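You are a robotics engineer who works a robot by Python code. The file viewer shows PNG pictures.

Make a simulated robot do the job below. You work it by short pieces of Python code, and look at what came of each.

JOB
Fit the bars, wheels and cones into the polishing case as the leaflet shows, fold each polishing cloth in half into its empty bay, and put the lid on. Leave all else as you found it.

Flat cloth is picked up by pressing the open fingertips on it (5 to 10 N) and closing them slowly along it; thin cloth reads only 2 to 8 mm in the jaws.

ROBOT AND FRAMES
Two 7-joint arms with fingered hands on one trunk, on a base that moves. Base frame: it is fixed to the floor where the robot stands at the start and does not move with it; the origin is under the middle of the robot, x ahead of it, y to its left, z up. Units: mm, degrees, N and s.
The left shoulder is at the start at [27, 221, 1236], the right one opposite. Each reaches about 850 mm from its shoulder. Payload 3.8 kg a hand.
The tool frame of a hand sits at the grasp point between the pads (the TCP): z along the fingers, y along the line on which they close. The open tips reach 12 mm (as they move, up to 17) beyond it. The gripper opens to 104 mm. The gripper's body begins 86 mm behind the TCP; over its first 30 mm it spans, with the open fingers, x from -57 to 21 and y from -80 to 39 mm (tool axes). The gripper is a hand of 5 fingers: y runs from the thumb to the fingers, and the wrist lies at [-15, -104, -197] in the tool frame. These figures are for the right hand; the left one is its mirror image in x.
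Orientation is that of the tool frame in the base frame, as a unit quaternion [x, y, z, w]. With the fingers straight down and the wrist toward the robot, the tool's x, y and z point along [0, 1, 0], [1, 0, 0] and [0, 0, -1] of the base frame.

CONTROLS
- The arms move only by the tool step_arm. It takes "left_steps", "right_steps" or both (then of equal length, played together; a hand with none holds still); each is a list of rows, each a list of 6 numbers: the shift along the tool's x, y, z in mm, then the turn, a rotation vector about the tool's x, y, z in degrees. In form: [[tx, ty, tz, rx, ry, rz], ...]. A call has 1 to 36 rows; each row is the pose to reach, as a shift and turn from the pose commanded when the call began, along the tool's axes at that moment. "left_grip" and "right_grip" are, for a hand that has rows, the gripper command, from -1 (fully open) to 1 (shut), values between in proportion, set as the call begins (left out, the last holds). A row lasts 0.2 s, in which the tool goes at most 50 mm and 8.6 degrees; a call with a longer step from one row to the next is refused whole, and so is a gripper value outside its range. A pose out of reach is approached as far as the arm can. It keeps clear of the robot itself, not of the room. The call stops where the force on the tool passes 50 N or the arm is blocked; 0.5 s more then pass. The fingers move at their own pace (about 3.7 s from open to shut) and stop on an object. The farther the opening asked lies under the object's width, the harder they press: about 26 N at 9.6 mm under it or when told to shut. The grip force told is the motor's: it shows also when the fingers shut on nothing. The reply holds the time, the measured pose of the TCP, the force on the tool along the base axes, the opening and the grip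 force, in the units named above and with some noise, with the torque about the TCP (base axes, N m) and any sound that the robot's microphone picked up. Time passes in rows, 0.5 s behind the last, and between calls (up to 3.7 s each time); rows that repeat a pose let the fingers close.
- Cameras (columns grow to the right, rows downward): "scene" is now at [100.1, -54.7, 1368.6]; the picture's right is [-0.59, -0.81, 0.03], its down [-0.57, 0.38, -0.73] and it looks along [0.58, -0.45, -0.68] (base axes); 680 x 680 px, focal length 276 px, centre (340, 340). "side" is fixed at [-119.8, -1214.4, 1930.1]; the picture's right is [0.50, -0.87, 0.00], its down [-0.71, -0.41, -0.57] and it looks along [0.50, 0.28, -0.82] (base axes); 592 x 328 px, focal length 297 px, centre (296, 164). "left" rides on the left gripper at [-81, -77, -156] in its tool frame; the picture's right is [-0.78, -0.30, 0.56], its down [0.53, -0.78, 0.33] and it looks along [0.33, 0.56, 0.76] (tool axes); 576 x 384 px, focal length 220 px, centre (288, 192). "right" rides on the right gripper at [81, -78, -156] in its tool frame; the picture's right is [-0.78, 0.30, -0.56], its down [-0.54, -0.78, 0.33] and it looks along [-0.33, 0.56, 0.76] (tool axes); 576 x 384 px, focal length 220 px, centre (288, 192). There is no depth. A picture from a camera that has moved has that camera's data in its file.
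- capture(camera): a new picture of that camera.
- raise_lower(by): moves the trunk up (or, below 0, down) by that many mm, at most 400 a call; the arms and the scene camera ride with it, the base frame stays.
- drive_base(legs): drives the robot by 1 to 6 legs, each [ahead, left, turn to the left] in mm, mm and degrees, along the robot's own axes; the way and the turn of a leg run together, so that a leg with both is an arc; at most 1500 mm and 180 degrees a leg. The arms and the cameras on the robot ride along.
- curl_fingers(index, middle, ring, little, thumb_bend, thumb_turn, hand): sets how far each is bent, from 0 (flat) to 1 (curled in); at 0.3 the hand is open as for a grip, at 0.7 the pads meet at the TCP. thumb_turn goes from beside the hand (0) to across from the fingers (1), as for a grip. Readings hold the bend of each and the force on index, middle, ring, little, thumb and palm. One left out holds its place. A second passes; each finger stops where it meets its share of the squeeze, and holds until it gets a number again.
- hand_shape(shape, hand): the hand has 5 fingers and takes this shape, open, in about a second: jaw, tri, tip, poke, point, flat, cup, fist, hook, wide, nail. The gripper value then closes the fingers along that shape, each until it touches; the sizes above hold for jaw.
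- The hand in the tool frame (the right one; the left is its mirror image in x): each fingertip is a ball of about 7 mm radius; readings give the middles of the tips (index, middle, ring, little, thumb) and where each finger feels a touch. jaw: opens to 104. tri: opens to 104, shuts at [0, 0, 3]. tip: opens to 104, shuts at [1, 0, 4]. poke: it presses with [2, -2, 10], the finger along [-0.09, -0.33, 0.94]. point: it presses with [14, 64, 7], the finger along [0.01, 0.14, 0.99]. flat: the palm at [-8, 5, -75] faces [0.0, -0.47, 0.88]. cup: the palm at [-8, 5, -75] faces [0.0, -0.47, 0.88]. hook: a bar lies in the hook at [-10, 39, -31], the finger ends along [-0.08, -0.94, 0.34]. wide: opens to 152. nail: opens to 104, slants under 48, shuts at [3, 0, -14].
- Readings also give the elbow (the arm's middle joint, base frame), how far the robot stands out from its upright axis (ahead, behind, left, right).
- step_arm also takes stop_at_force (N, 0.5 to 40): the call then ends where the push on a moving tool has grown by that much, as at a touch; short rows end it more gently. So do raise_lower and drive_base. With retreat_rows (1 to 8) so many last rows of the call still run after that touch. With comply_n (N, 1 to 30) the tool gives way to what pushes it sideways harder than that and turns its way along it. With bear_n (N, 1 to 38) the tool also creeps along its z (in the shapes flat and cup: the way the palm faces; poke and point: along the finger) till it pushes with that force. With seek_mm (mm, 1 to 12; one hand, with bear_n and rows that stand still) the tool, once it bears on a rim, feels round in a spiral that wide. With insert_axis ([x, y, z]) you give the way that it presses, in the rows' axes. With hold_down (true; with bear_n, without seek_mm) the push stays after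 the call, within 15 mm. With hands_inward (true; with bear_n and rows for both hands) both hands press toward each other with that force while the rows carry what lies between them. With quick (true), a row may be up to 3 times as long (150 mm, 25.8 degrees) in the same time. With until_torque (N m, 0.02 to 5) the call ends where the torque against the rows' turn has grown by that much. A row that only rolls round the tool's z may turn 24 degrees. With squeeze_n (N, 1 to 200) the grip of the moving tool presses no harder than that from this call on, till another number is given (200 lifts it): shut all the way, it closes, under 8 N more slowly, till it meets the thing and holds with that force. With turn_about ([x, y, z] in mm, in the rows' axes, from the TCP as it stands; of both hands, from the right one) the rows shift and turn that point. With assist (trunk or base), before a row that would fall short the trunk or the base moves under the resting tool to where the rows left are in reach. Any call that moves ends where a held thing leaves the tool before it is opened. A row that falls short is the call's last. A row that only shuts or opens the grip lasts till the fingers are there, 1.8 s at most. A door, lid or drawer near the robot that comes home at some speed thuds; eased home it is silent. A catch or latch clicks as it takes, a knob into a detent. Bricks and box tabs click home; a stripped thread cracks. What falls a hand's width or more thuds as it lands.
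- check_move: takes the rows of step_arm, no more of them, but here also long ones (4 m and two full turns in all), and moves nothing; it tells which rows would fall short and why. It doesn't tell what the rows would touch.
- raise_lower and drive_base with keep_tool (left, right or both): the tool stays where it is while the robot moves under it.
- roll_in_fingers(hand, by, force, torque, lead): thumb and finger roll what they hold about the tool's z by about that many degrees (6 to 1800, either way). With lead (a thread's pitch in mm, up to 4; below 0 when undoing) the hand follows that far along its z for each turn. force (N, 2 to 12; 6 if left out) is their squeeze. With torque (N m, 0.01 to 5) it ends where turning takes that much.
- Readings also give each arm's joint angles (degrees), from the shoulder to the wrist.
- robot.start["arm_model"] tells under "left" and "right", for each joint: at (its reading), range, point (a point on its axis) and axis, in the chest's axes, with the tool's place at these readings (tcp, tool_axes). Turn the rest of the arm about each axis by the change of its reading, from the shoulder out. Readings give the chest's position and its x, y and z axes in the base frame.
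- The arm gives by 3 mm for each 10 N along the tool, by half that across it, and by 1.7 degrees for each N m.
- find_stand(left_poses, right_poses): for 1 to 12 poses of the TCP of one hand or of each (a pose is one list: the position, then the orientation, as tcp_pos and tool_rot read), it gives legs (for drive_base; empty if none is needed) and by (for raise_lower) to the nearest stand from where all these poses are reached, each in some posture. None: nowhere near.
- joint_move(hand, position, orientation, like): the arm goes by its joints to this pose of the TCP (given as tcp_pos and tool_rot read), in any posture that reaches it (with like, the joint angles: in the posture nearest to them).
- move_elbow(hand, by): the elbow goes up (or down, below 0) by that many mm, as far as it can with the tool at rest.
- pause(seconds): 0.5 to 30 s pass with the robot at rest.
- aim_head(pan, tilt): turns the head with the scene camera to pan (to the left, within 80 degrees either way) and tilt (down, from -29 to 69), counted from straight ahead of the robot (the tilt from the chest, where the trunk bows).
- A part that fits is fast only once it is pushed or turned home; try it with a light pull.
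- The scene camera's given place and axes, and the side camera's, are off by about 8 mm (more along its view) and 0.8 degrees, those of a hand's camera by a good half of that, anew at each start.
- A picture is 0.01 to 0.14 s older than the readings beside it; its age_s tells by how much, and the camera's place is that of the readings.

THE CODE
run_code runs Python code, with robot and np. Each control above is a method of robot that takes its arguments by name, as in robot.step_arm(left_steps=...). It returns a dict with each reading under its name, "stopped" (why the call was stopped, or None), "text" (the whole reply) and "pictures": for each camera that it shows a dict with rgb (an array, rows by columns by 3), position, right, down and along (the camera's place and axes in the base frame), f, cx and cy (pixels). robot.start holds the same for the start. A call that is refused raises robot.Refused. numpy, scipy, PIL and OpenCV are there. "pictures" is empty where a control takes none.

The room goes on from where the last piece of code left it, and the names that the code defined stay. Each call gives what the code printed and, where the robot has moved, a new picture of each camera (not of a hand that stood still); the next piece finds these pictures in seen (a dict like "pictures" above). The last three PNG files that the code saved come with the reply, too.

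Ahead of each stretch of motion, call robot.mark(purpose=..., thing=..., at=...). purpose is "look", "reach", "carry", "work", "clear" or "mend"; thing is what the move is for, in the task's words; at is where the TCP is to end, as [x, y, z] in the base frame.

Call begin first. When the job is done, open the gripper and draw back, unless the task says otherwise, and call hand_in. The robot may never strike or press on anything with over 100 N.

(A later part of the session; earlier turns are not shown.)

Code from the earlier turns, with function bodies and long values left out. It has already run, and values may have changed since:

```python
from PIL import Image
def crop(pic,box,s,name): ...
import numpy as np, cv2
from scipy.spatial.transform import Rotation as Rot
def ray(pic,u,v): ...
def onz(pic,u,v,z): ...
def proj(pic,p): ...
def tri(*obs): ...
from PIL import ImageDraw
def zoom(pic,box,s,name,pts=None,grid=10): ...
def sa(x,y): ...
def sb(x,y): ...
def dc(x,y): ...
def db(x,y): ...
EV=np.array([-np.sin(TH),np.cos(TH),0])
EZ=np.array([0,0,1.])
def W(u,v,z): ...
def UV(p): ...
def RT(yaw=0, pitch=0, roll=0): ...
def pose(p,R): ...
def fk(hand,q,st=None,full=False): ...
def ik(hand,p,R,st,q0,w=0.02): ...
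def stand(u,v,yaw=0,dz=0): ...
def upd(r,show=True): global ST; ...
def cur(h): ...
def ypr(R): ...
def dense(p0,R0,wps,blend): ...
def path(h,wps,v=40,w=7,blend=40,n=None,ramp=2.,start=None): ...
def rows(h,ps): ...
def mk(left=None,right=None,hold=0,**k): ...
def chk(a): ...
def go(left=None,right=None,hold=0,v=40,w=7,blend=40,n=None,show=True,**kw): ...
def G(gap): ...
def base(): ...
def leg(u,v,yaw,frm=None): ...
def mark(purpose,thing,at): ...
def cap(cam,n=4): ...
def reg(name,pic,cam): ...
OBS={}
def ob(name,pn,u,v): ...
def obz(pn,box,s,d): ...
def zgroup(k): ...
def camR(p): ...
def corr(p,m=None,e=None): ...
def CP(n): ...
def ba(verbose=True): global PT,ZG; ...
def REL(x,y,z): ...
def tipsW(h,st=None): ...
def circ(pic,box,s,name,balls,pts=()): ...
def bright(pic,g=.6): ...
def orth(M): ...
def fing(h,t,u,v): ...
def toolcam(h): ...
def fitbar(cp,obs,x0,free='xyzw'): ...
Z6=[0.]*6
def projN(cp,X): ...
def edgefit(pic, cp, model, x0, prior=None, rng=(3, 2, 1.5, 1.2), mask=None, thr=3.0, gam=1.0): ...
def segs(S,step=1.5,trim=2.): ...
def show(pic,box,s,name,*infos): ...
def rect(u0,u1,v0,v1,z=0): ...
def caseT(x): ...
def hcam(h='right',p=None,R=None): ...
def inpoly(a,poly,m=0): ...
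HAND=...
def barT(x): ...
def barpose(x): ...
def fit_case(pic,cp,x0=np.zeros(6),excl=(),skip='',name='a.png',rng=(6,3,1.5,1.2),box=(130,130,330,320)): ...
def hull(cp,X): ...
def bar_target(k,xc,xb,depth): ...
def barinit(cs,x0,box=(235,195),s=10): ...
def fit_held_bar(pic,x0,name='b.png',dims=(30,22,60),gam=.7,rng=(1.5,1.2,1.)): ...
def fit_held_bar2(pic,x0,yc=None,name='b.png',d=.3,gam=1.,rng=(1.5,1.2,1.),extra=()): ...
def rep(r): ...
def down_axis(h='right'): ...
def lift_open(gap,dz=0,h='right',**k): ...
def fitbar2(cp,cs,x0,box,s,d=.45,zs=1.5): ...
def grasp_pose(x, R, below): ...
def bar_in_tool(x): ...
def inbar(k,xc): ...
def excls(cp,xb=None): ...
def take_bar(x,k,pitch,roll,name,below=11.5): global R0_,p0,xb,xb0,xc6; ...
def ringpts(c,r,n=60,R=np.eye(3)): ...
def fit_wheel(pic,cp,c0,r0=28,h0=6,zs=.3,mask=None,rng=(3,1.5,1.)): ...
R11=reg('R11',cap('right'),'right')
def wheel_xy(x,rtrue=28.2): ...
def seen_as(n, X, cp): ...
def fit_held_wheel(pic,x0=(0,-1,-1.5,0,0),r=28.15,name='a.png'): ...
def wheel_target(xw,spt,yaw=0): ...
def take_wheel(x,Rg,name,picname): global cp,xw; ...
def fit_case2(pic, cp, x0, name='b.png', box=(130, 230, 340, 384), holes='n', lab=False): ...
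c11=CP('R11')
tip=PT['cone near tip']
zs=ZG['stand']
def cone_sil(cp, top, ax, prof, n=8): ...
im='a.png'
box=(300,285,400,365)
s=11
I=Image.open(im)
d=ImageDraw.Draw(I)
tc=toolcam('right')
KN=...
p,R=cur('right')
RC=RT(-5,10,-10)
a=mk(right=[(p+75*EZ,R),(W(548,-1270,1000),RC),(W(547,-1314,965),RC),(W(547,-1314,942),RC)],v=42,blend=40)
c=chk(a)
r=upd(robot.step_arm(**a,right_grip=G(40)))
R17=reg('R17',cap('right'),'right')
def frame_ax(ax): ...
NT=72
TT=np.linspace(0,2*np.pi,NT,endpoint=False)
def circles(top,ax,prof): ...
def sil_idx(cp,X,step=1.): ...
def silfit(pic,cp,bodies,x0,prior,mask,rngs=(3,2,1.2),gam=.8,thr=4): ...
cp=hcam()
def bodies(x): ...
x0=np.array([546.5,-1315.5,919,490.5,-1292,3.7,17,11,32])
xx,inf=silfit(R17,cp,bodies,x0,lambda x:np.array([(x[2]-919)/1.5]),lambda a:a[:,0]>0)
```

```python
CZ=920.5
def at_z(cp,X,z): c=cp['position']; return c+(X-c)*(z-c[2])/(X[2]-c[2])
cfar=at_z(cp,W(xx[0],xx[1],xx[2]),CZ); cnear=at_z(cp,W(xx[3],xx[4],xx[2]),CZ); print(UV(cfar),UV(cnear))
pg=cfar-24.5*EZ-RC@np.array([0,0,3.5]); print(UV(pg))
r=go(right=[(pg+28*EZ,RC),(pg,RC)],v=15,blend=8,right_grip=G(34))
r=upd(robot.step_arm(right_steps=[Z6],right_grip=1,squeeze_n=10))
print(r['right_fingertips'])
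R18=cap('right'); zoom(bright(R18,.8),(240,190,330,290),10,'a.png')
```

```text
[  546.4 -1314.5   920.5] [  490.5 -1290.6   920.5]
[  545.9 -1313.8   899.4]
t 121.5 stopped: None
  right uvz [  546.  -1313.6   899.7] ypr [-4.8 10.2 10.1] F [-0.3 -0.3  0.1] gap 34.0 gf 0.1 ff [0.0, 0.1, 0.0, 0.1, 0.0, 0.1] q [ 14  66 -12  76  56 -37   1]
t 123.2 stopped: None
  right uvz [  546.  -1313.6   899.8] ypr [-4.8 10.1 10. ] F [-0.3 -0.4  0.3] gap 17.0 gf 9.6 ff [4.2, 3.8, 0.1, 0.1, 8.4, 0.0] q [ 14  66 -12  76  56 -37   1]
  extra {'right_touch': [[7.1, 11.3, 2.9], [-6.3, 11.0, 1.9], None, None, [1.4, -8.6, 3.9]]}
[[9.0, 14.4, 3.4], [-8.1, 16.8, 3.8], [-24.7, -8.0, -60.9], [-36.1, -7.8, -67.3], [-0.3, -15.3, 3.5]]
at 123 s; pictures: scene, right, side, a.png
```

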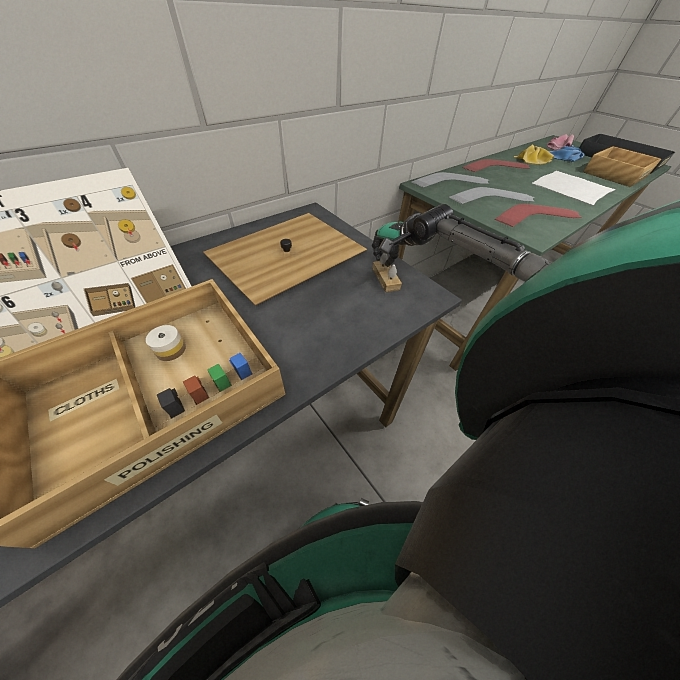

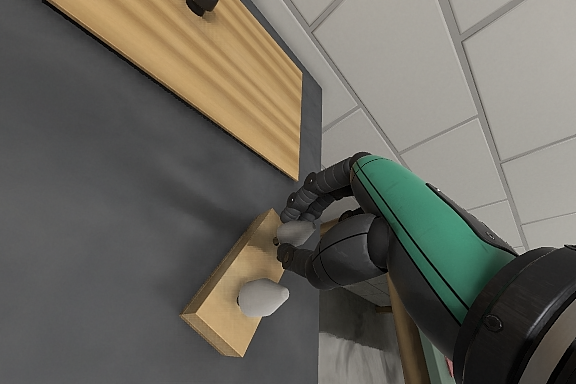

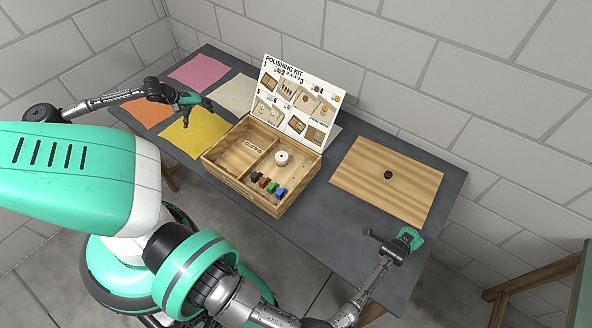

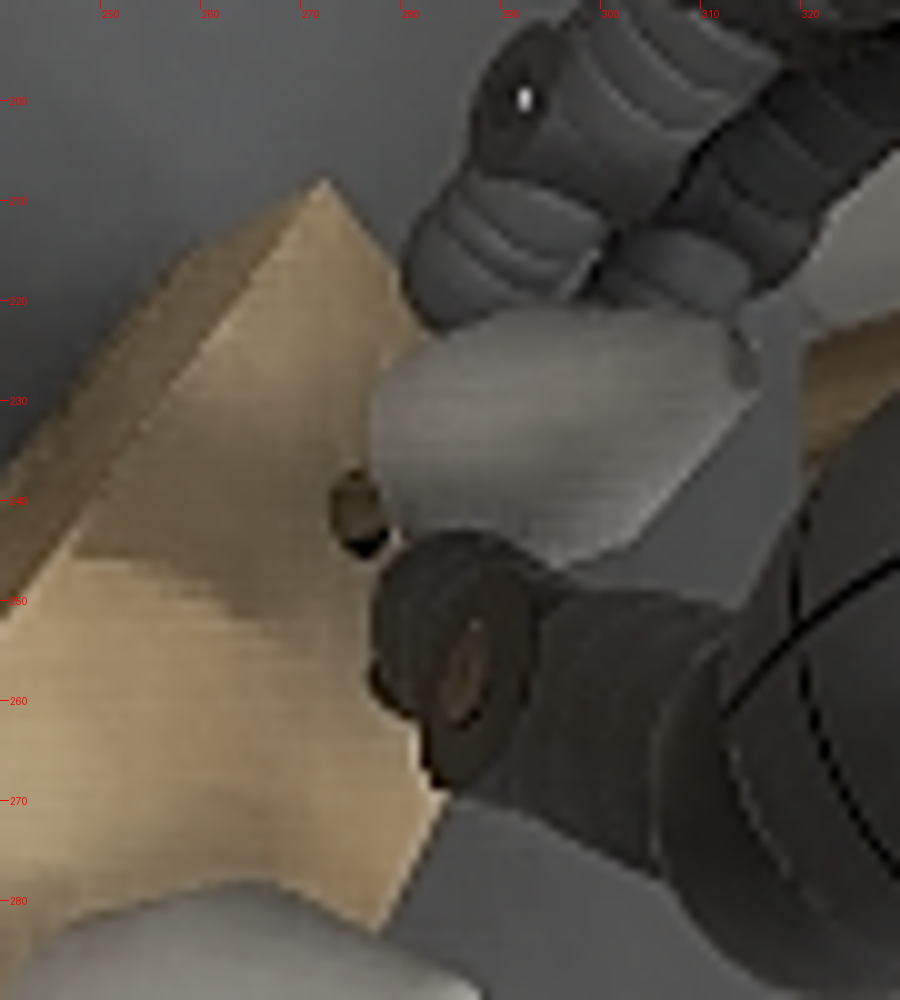

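```python
p,R=cur('right'); ctop0=R.T@(cfar-p); cax0=R.T@EZ; print(ctop0,np.round(cax0,3).tolist())
hf=PT['hole far']+W(-.5,-1.8,-1.5)
RH=RT(20,10,-10)
ph=hf+(62+13)*EZ-RH@ctop0
mark('carry','cone',ph-36*EZ)
r=go(right=[(p+30*EZ,R)],v=10,stop_at_force=5)
if not r['stopped']:
    a=mk(right=[(p+120*EZ,R),(ph+80*EZ,RH),(ph,RH)],v=42,blend=45)
    c=chk(a); assert 'short' not in c['text']
    r=upd(robot.step_arm(**a))
    R19=reg('R19',cap('right',6),'right'); zoom(bright(R19,.8),(230,190,330,290),10,'a.png',pts=[proj(hcam(),hf)])
```

```text
[ -4.4   4.1 -19.8] [-0.172, 0.175, -0.969]
t 125.1 stopped: None
  right uvz [  546.6 -1313.4   929.8] ypr [-4.8 10.2 10.1] F [-0.4 -0.4  0.1] gap 17.6 gf 10.0 ff [4.1, 4.0, 0.1, 0.1, 8.2, 0.0] q [ 14  68 -11  79  58 -40   2]
  extra {'right_touch': [[6.0, 10.3, 2.7], [-6.8, 11.4, 1.0], None, None, [0.0, -9.2, 3.7]]}
17 rows: every row is in reach
right fingertips at the last pose, as now bent (base frame): [[525.0, -885.0, 938.0], [529.0, -902.0, 941.0], [499.0, -913.0, 1007.0], [499.0, -924.0, 1014.0], [498.0, -900.0, 934.0]]
t 129.0 stopped: None
  right uvz [ 612.1 -830.6  939.2] ypr [19.9 10.   9.7] F [-0.3 -0.3  0.3] gap 17.6 gf 9.9 ff [3.9, 4.0, 0.1, 0.1, 8.2, 0.1] q [ 44  27 -45  94  20 -66  24]
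  extra {'right_touch': [[6.3, 10.6, 3.6], [-6.4, 10.6, 2.1], None, None, [-0.7, -8.3, 4.2]]}
at 129 s; pictures: scene, right, side, a.png
```

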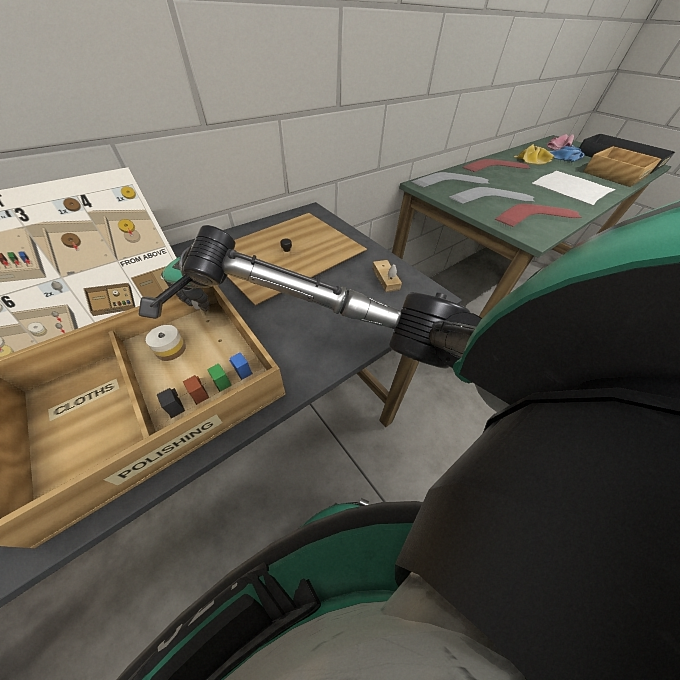

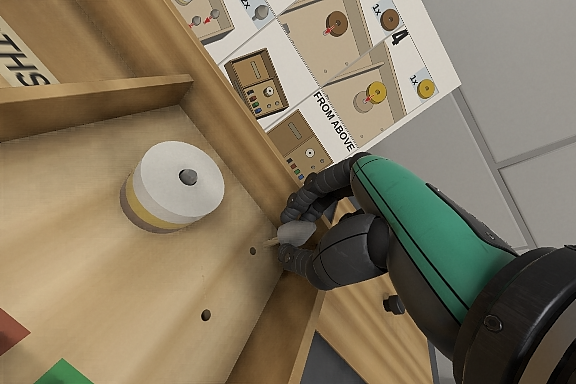

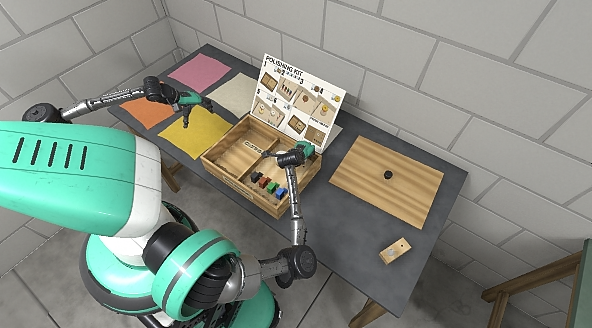

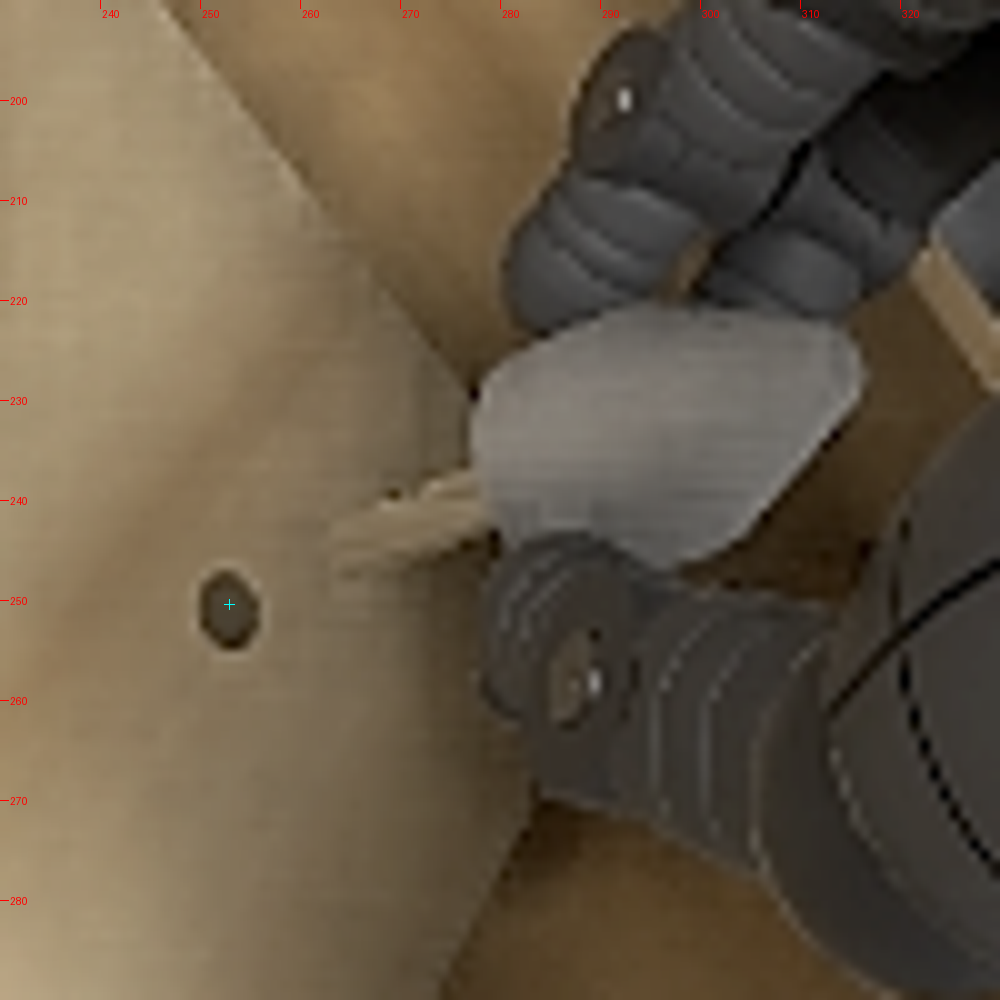

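```python
CPROF=[(0,3.6),(17,11.05),(31,11.05)]
TH3=[(277,250),(281,244),(288,242),(297,246),(314,250),(314,280),(277,280)]
def cone_ax(x): a=np.array([x[3],x[4],-1.]); return a/np.linalg.norm(a)
def fit_cone(pic,x0,name='a.png',L=62.,Ls=2.,tilt_s=.03,extra=()):
    tc=toolcam('right'); x0=np.r_[x0[:5],L]
    def bodies(x): return [circles(x[:3],cone_ax(x),CPROF),circles(x[:3],cone_ax(x),[(31,3.),(x[5],3.)])]
    def mask(a):
        m=~inpoly(a,TH3,1.5); 
        for e in extra: m&=~inpoly(a,e,1)
        nb=len(sil_idx(tc,bodies(xcur[0])[0])[0])
        hb=hull(tc,bodies(xcur[0])[0]); hs=hull(tc,bodies(xcur[0])[1])
        dist=lambda h:np.array([cv2.pointPolygonTest(h.reshape(-1,1,2),(float(u),float(v)),True) for u,v in a])
        isb=np.arange(len(a))<nb
        return m&np.where(isb,dist(hs)<-1,dist(hb)<-1.5)
    xcur=[x0]
    for rg in (2.5,1.5,1.2):
        x,inf=silfit(pic,tc,bodies,xcur[0],lambda x:(x-x0)/[3,3,3,tilt_s,tilt_s,Ls],mask,rngs=(rg,),thr=4); xcur[0]=x
    show(pic,(240,205,325,270),13,name,inf)
    ax=cone_ax(x)
    print('cone',x[:3],np.round(ax,3).tolist(),'L',round(x[5],1),'at grip',x[:3]+ax*(3.5-x[2])/ax[2],'tip',x[:3]-ax*x[5],round(inf['med'],2),np.round(inf['sd'],2).tolist())
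    return x
xk0=np.r_[ctop0,cax0[:2]/-cax0[2]]
xk=fit_cone(R19,xk0)
print('expected tip',ctop0-62*cax0)
def blob(pic,u,v,rad=7):
    g=pic['rgb'].astype(float).mean(-1); U,V=np.meshgrid(np.arange(g.shape[1])+.5,np.arange(g.shape[0])+.5)
    for _ in range(3):
        d=np.hypot(U-u,V-v); bg=np.median(g[(d>rad-1.5)&(d<rad)]); lo=np.percentile(g[d<2.5],80)
        w=np.clip((bg-g)/(bg-lo),0,1)*(d<rad-1); w[w<.2]=0; u,v=(w*U).sum()/w.sum(),(w*V).sum()/w.sum()
    return u,v
hfp=blob(R19,253,251); hnp=blob(R19,206,315,9); print(hfp,hnp)
ob('hole far','R19',*hfp); ob('hole near','R19',*hnp)
zoom(R19,(0,60,240,384),3.5,'b.png',grid=20)
```

```text
cone [ -4.8   6.6 -20.4] [-0.171, 0.191, -0.967] L 62.5 at grip [-0.6  1.9  3.5] tip [ 5.9 -5.3 40. ] 0.09 [0.54, 0.5, 0.68, 0.01, 0.01, 0.8]
expected tip [ 6.3 -6.8 40.3]
(np.float64(252.97682034860446), np.float64(251.1577635457225)) (np.float64(205.97153478240284), np.float64(315.3653738693943))
at 129 s; pictures: a.png, b.png
```

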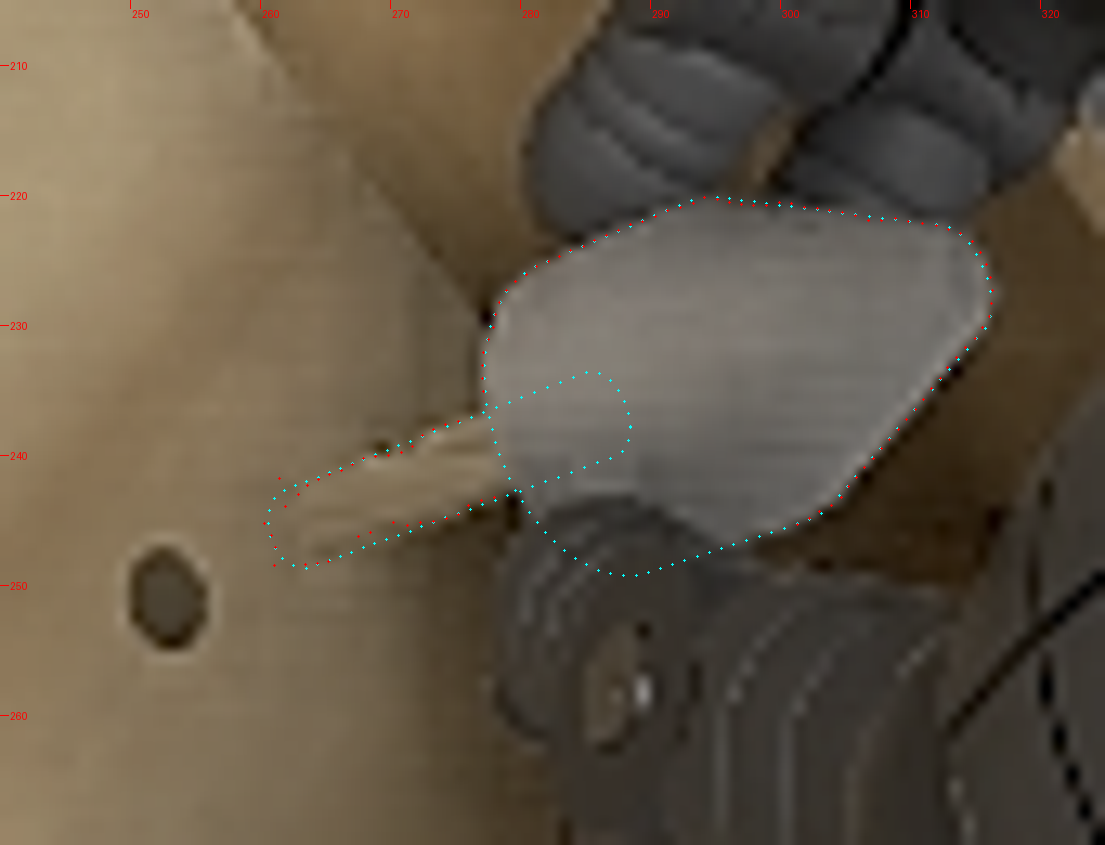

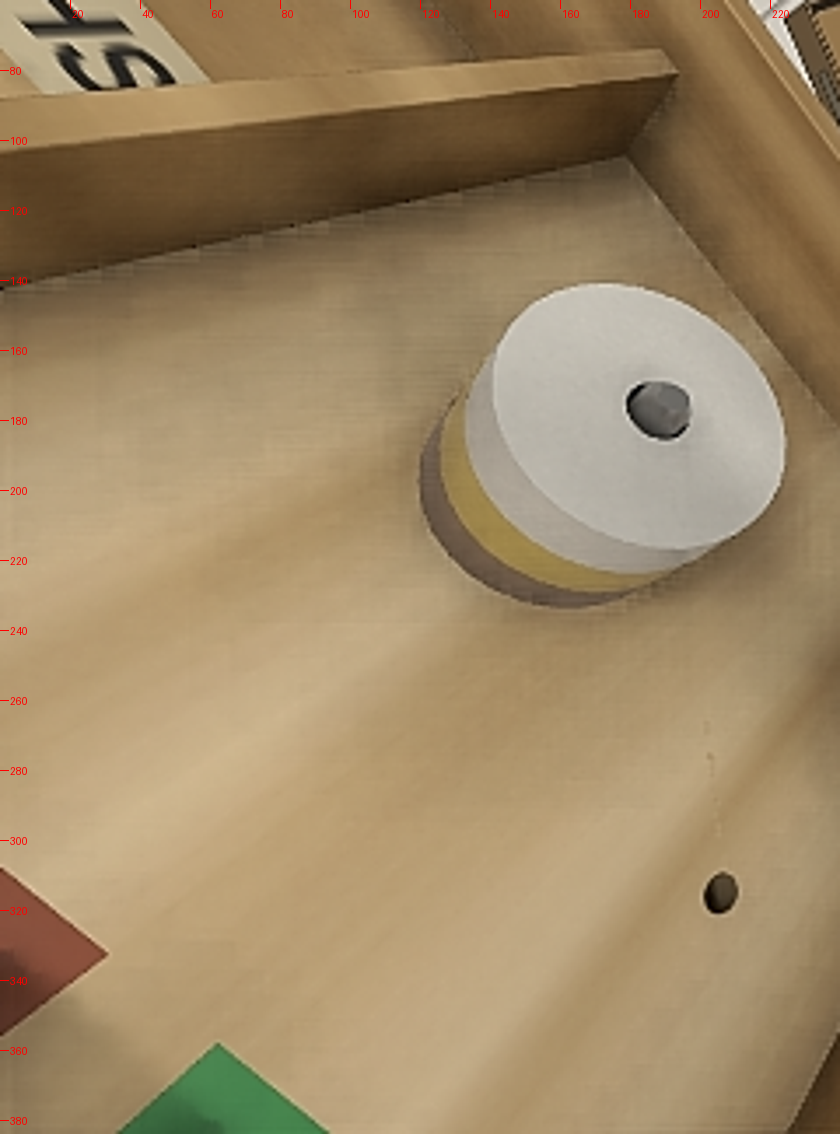

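```python
obz('R19',(0,60),3.5,{'pR fr':(109,955),'pG fl':(218,1042),'div far':(669,61)})
ba(False)
cp=hcam()
hf=seen_as('R19',PT['hole far'],cp); hn=seen_as('R19',PT['hole near'],cp); print(UV(hf),UV(hn),UV(onz(cp,*hfp,hf[2])))
xk=fit_cone(R19,xk0,L=60.5,Ls=1.)
def cone_target(x,hole,yaw):
    ax=cone_ax(x); R0=RT(yaw,10,-10); a=R0@ax; v=np.cross(a,EZ); R=Rot.from_rotvec(v*.7).as_matrix()@R0
    return hole-R@(x[:3]-ax*x[5]),R
p0,Rk=cone_target(xk,onz(cp,*hfp,hf[2]),20); print(UV(p0),ypr(Rk),UV(cur('right')[0]))
```

```text
[ 611.4 -831.4  884.6] [ 541.7 -831.1  884.6] [ 611.3 -831.4  884.6]
cone [ -4.7   6.5 -20.6] [-0.166, 0.188, -0.968] L 59.9 at grip [-0.6  1.9  3.5] tip [ 5.2 -4.7 37.5] 0.1 [0.53, 0.5, 0.69, 0.01, 0.01, 0.7]
[ 608.8 -831.   922.6] [20.  10.6  9.8] [ 612.1 -830.6  939.2]
at 129 s; pictures: a.png
```

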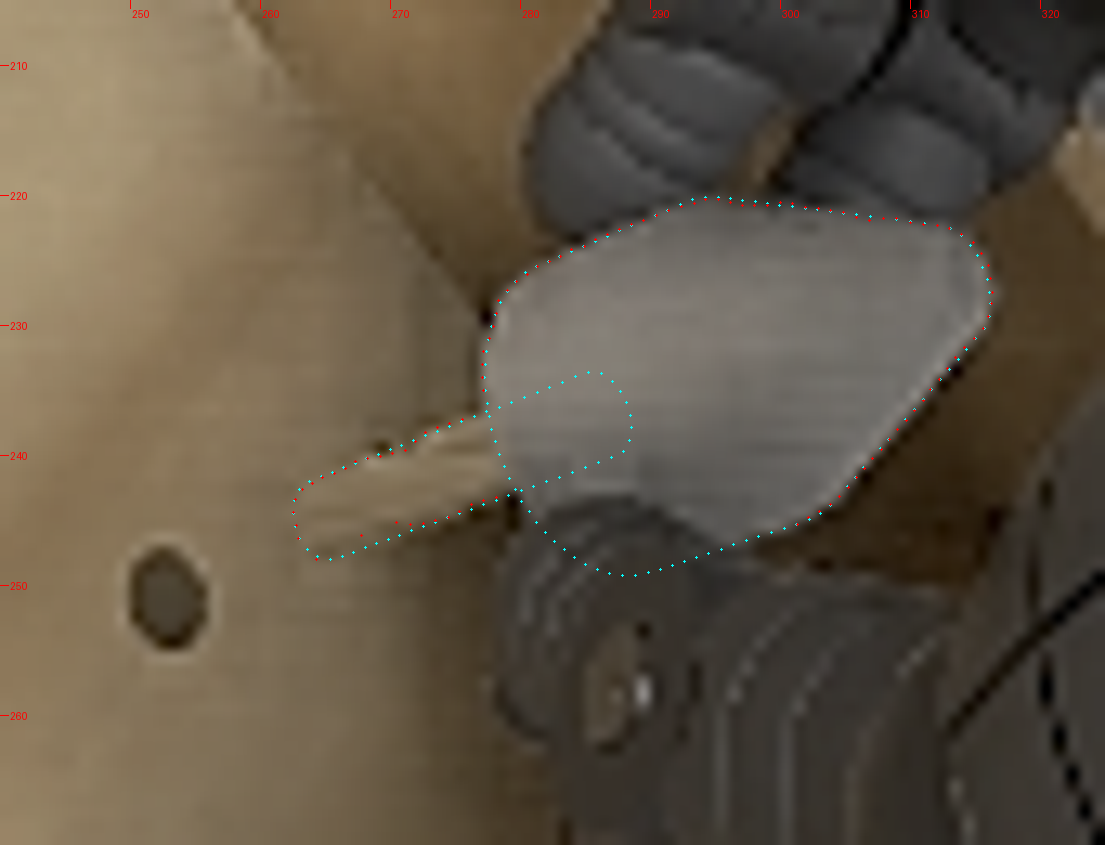

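```python
r=go(right=[(p0+6*EZ,Rk),(p0-25*EZ,Rk)],v=3.5,blend=3,stop_at_force=2.5)
dep=p0[2]-cur('right')[0][2]; print('depth',dep)
R20=cap('right'); zoom(bright(R20,.8),(240,205,325,270),13,'a.png')
```

```text
t 132.3 stopped: None
  right uvz [ 609.5 -831.1  898.5] ypr [20.  10.3 10.2] F [ 1.4 -0.   1.6] gap 17.6 gf 9.9 ff [4.6, 4.1, 0.0, 0.1, 8.6, 0.0] q [ 40  27 -46  92  16 -60  25]
  extra {'right_touch': [[5.4, 11.0, 2.8], [-7.0, 11.2, 2.0], None, None, [0.3, -10.7, 3.3]]}
depth 24.091821887453193
at 132 s; pictures: scene, right, side, a.png
```

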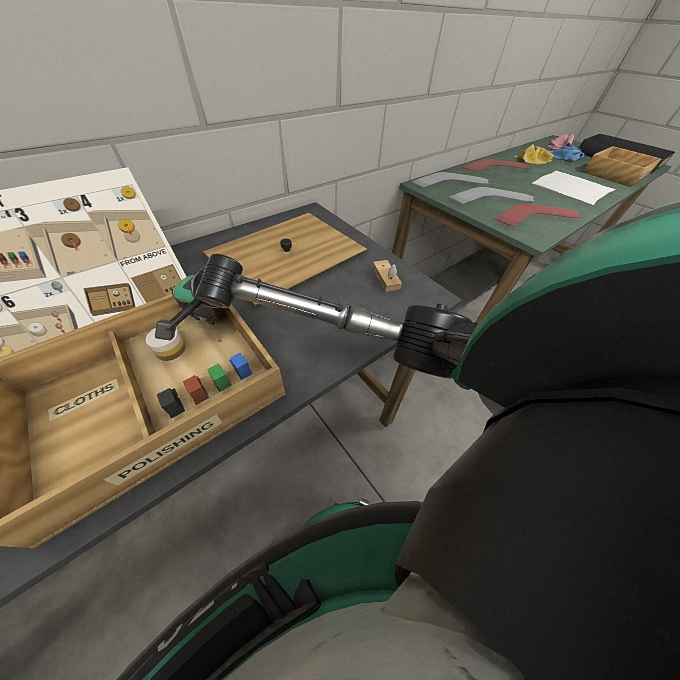

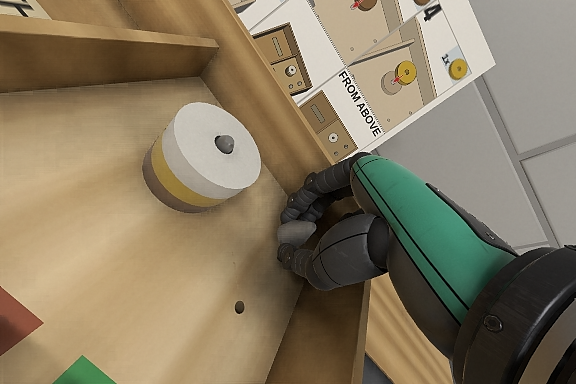

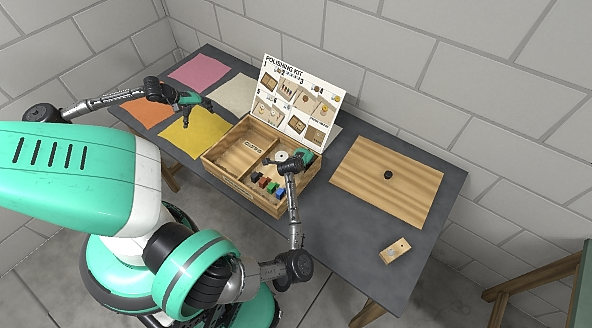

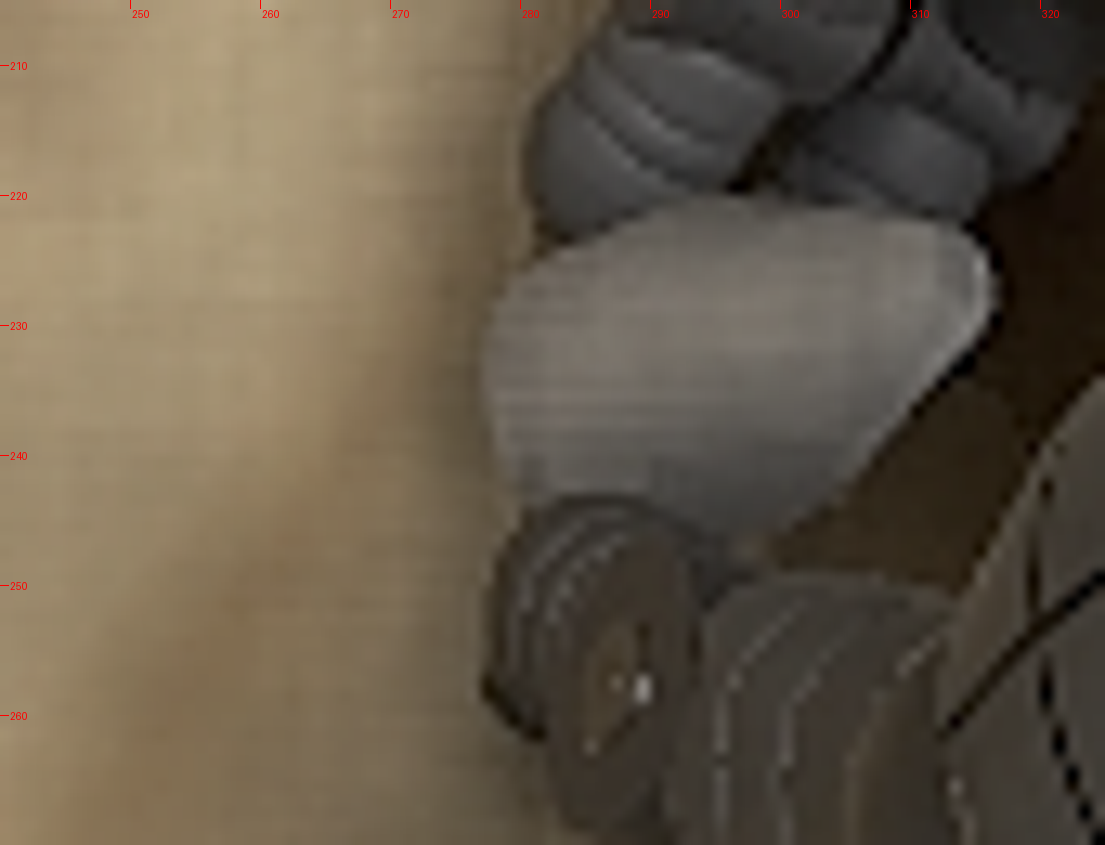

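```python
mark('clear','cone',W(609,-831,990))
r=upd(robot.step_arm(right_steps=[Z6]*2,right_grip=G(30)))
mark('reach','cone',cnear-21*EZ)
p,R=cur('right')
a=mk(right=[(p+30*EZ,R),(p+95*EZ,R),(cnear+75*EZ+50*EV,RC),(cnear+45*EZ,RC),(cnear+18*EZ,RC)],v=42,blend=35)
c=chk(a); assert 'short' not in c['text']
r=upd(robot.step_arm(**a))
R21=reg('R21',cap('right'),'right'); cp=hcam()
xx,inf=silfit(R21,cp,lambda x:[circles(W(*x[:3]),EZ,CPROF)],UV(cnear),lambda x:np.array([(x[2]-CZ)/.7]),lambda a:~inpoly(a,HAND,2))
print(xx,inf['med']); show(R21,(215,200,315,300),9,'a.png',inf)
```

```text
t 134.0 stopped: None
  right uvz [ 609.7 -830.9  900.2] ypr [20.  10.2 10.1] F [0.8 0.1 2.7] gap 32.7 gf 0.1 ff [0.0, 0.1, 0.0, 0.1, 4.1, 0.0] q [ 41  27 -46  92  16 -61  25]
  extra {'right_touch': [None, None, None, None, [3.3, -26.8, 11.8]]}
17 rows: every row is in reach
right fingertips at the last pose, as now bent (base frame): [[359.0, -1336.0, 933.0], [355.0, -1353.0, 937.0], [316.0, -1350.0, 992.0], [310.0, -1360.0, 1001.0], [312.0, -1335.0, 927.0]]
t 138.0 stopped: None
  right uvz [  488.5 -1291.    934.5] ypr [-5.2 10.1 10. ] F [-0.1 -0.1  0.6] gap 32.9 gf 0.1 ff [0.0, 0.0, 0.0, 0.0, 0.0, 0.0] q [  1  99 -27  96  51 -19  44]
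[  493.3 -1290.4   922.4] 0.0691723744162771
at 138 s; pictures: scene, right, side, a.png
```

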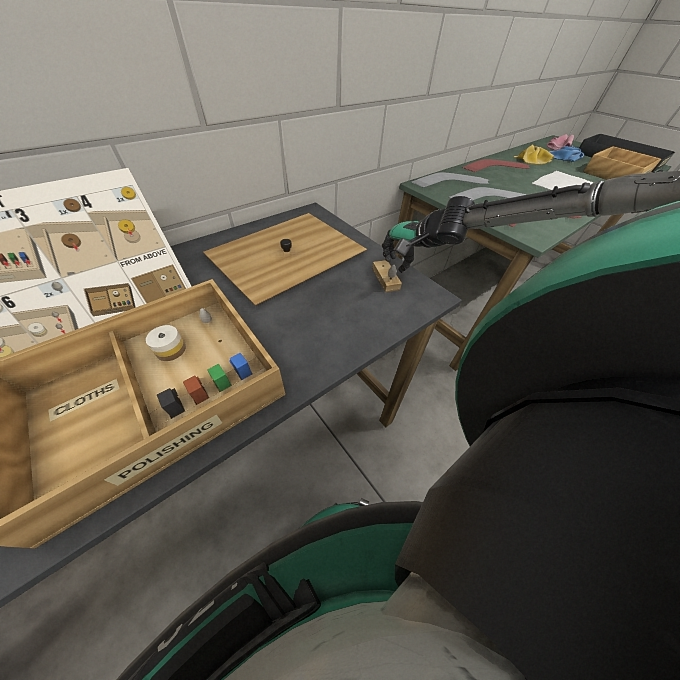

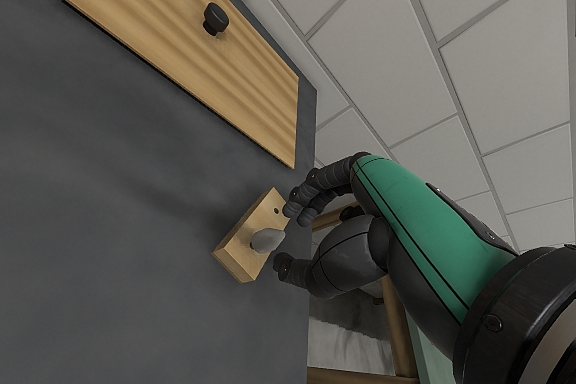

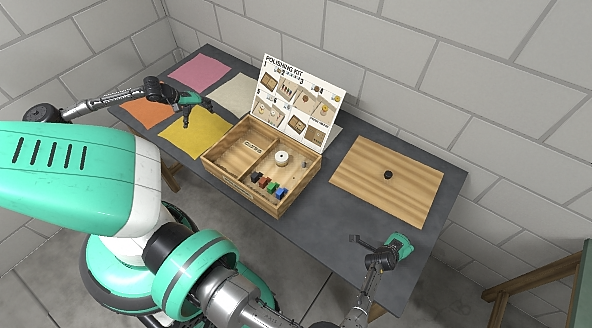

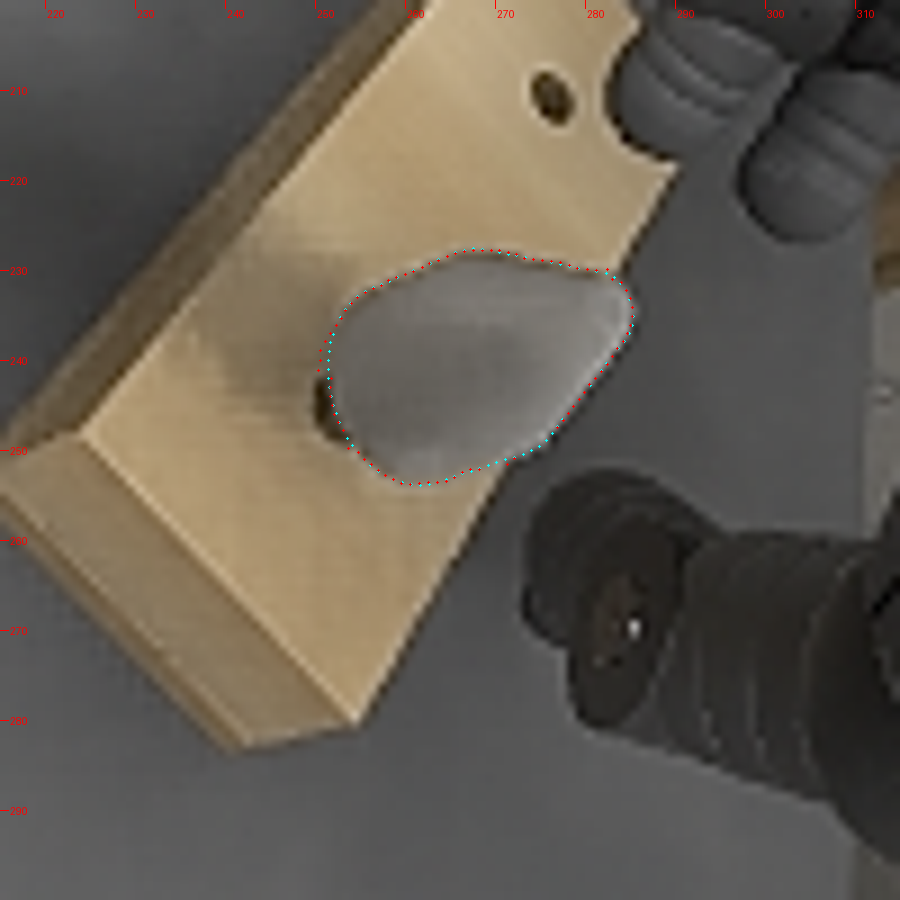

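```python
cn=at_z(cp,W(*xx[:3]),921.8); print(UV(cn))
pg=cn-24.2*EZ-RC@np.array([0,1.,3.5]); print(UV(pg))
r=go(right=[(pg+24*EZ,RC),(pg,RC)],v=15,blend=8,show=False)
r=upd(robot.step_arm(right_steps=[Z6],right_grip=1,squeeze_n=10))
assert 14<r['right_finger_gap']<22 and min(r['right_finger forces'][:2])>2
p,R=cur('right'); ctop0=R.T@(cn-p); cax0=R.T@EZ; print(ctop0)
ph=hn+(60+14)*EZ-RH@ctop0
mark('carry','cone',ph-36*EZ)
a=mk(right=[(p+30*EZ,R),(p+120*EZ,R),(ph+80*EZ,RH),(ph,RH)],v=42,blend=45)
# slower first rows while the shank leaves the stand
ps=[(p+dz*EZ,R) for dz in (4,12,24)]+path('right',[(p+120*EZ,R),(ph+80*EZ,RH),(ph,RH)],v=42,blend=45,start=(p+24*EZ,R))
a={'right_steps':rows('right',ps)}
c=chk(a); assert 'short' not in c['text']
r=upd(robot.step_arm(**a))
R22=reg('R22',cap('right',6),'right'); cp=hcam()
xk=fit_cone(R22,np.r_[ctop0,cax0[:2]/-cax0[2]],L=60.,Ls=1.)
zoom(R22,(40,60,340,384),3.5,'b.png',grid=20,pts=[proj(cp,hn)])
```

```text
[  493.7 -1290.9   921.8]
[  492.2 -1290.2   900.8]
t 140.9 stopped: None
  right uvz [  492.4 -1290.5   900.6] ypr [-4.8 10.  10. ] F [-0.2 -0.2  0.3] gap 16.5 gf 9.9 ff [4.9, 4.0, 0.0, 0.0, 9.3, 0.0] q [  0  90 -24  92  48 -21  38]
  extra {'right_touch': [[7.4, 9.1, 3.7], [-5.7, 9.0, 1.7], None, None, [0.9, -11.4, 3.0]]}
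[ -3.9   5.  -20.3]
20 rows: every row is in reach
right fingertips at the last pose, as now bent (base frame): [[453.0, -877.0, 936.0], [456.0, -895.0, 940.0], [427.0, -906.0, 1001.0], [428.0, -916.0, 1008.0], [426.0, -893.0, 933.0]]
t 145.4 stopped: None
  right uvz [ 541.7 -830.9  938.6] ypr [19.9  9.9  9.7] F [-0.2 -0.2  0. ] gap 14.3 gf 7.0 ff [3.5, 2.9, 0.1, 0.0, 6.3, 0.0] q [-66 146  45 111  32 -45  90]
  extra {'right_touch': [[5.9, 8.9, 3.9], [-5.9, 9.0, 3.6], None, None, [0.5, -11.8, 3.0]]}
cone [ -4.4   4.3 -19.5] [-0.156, 0.152, -0.976] L 59.7 at grip [-0.7  0.7  3.5] tip [ 4.9 -4.8 38.8] 0.07 [0.56, 0.52, 0.74, 0.01, 0.01, 0.64]
at 145 s; pictures: scene, right, side, a.png, b.png
```

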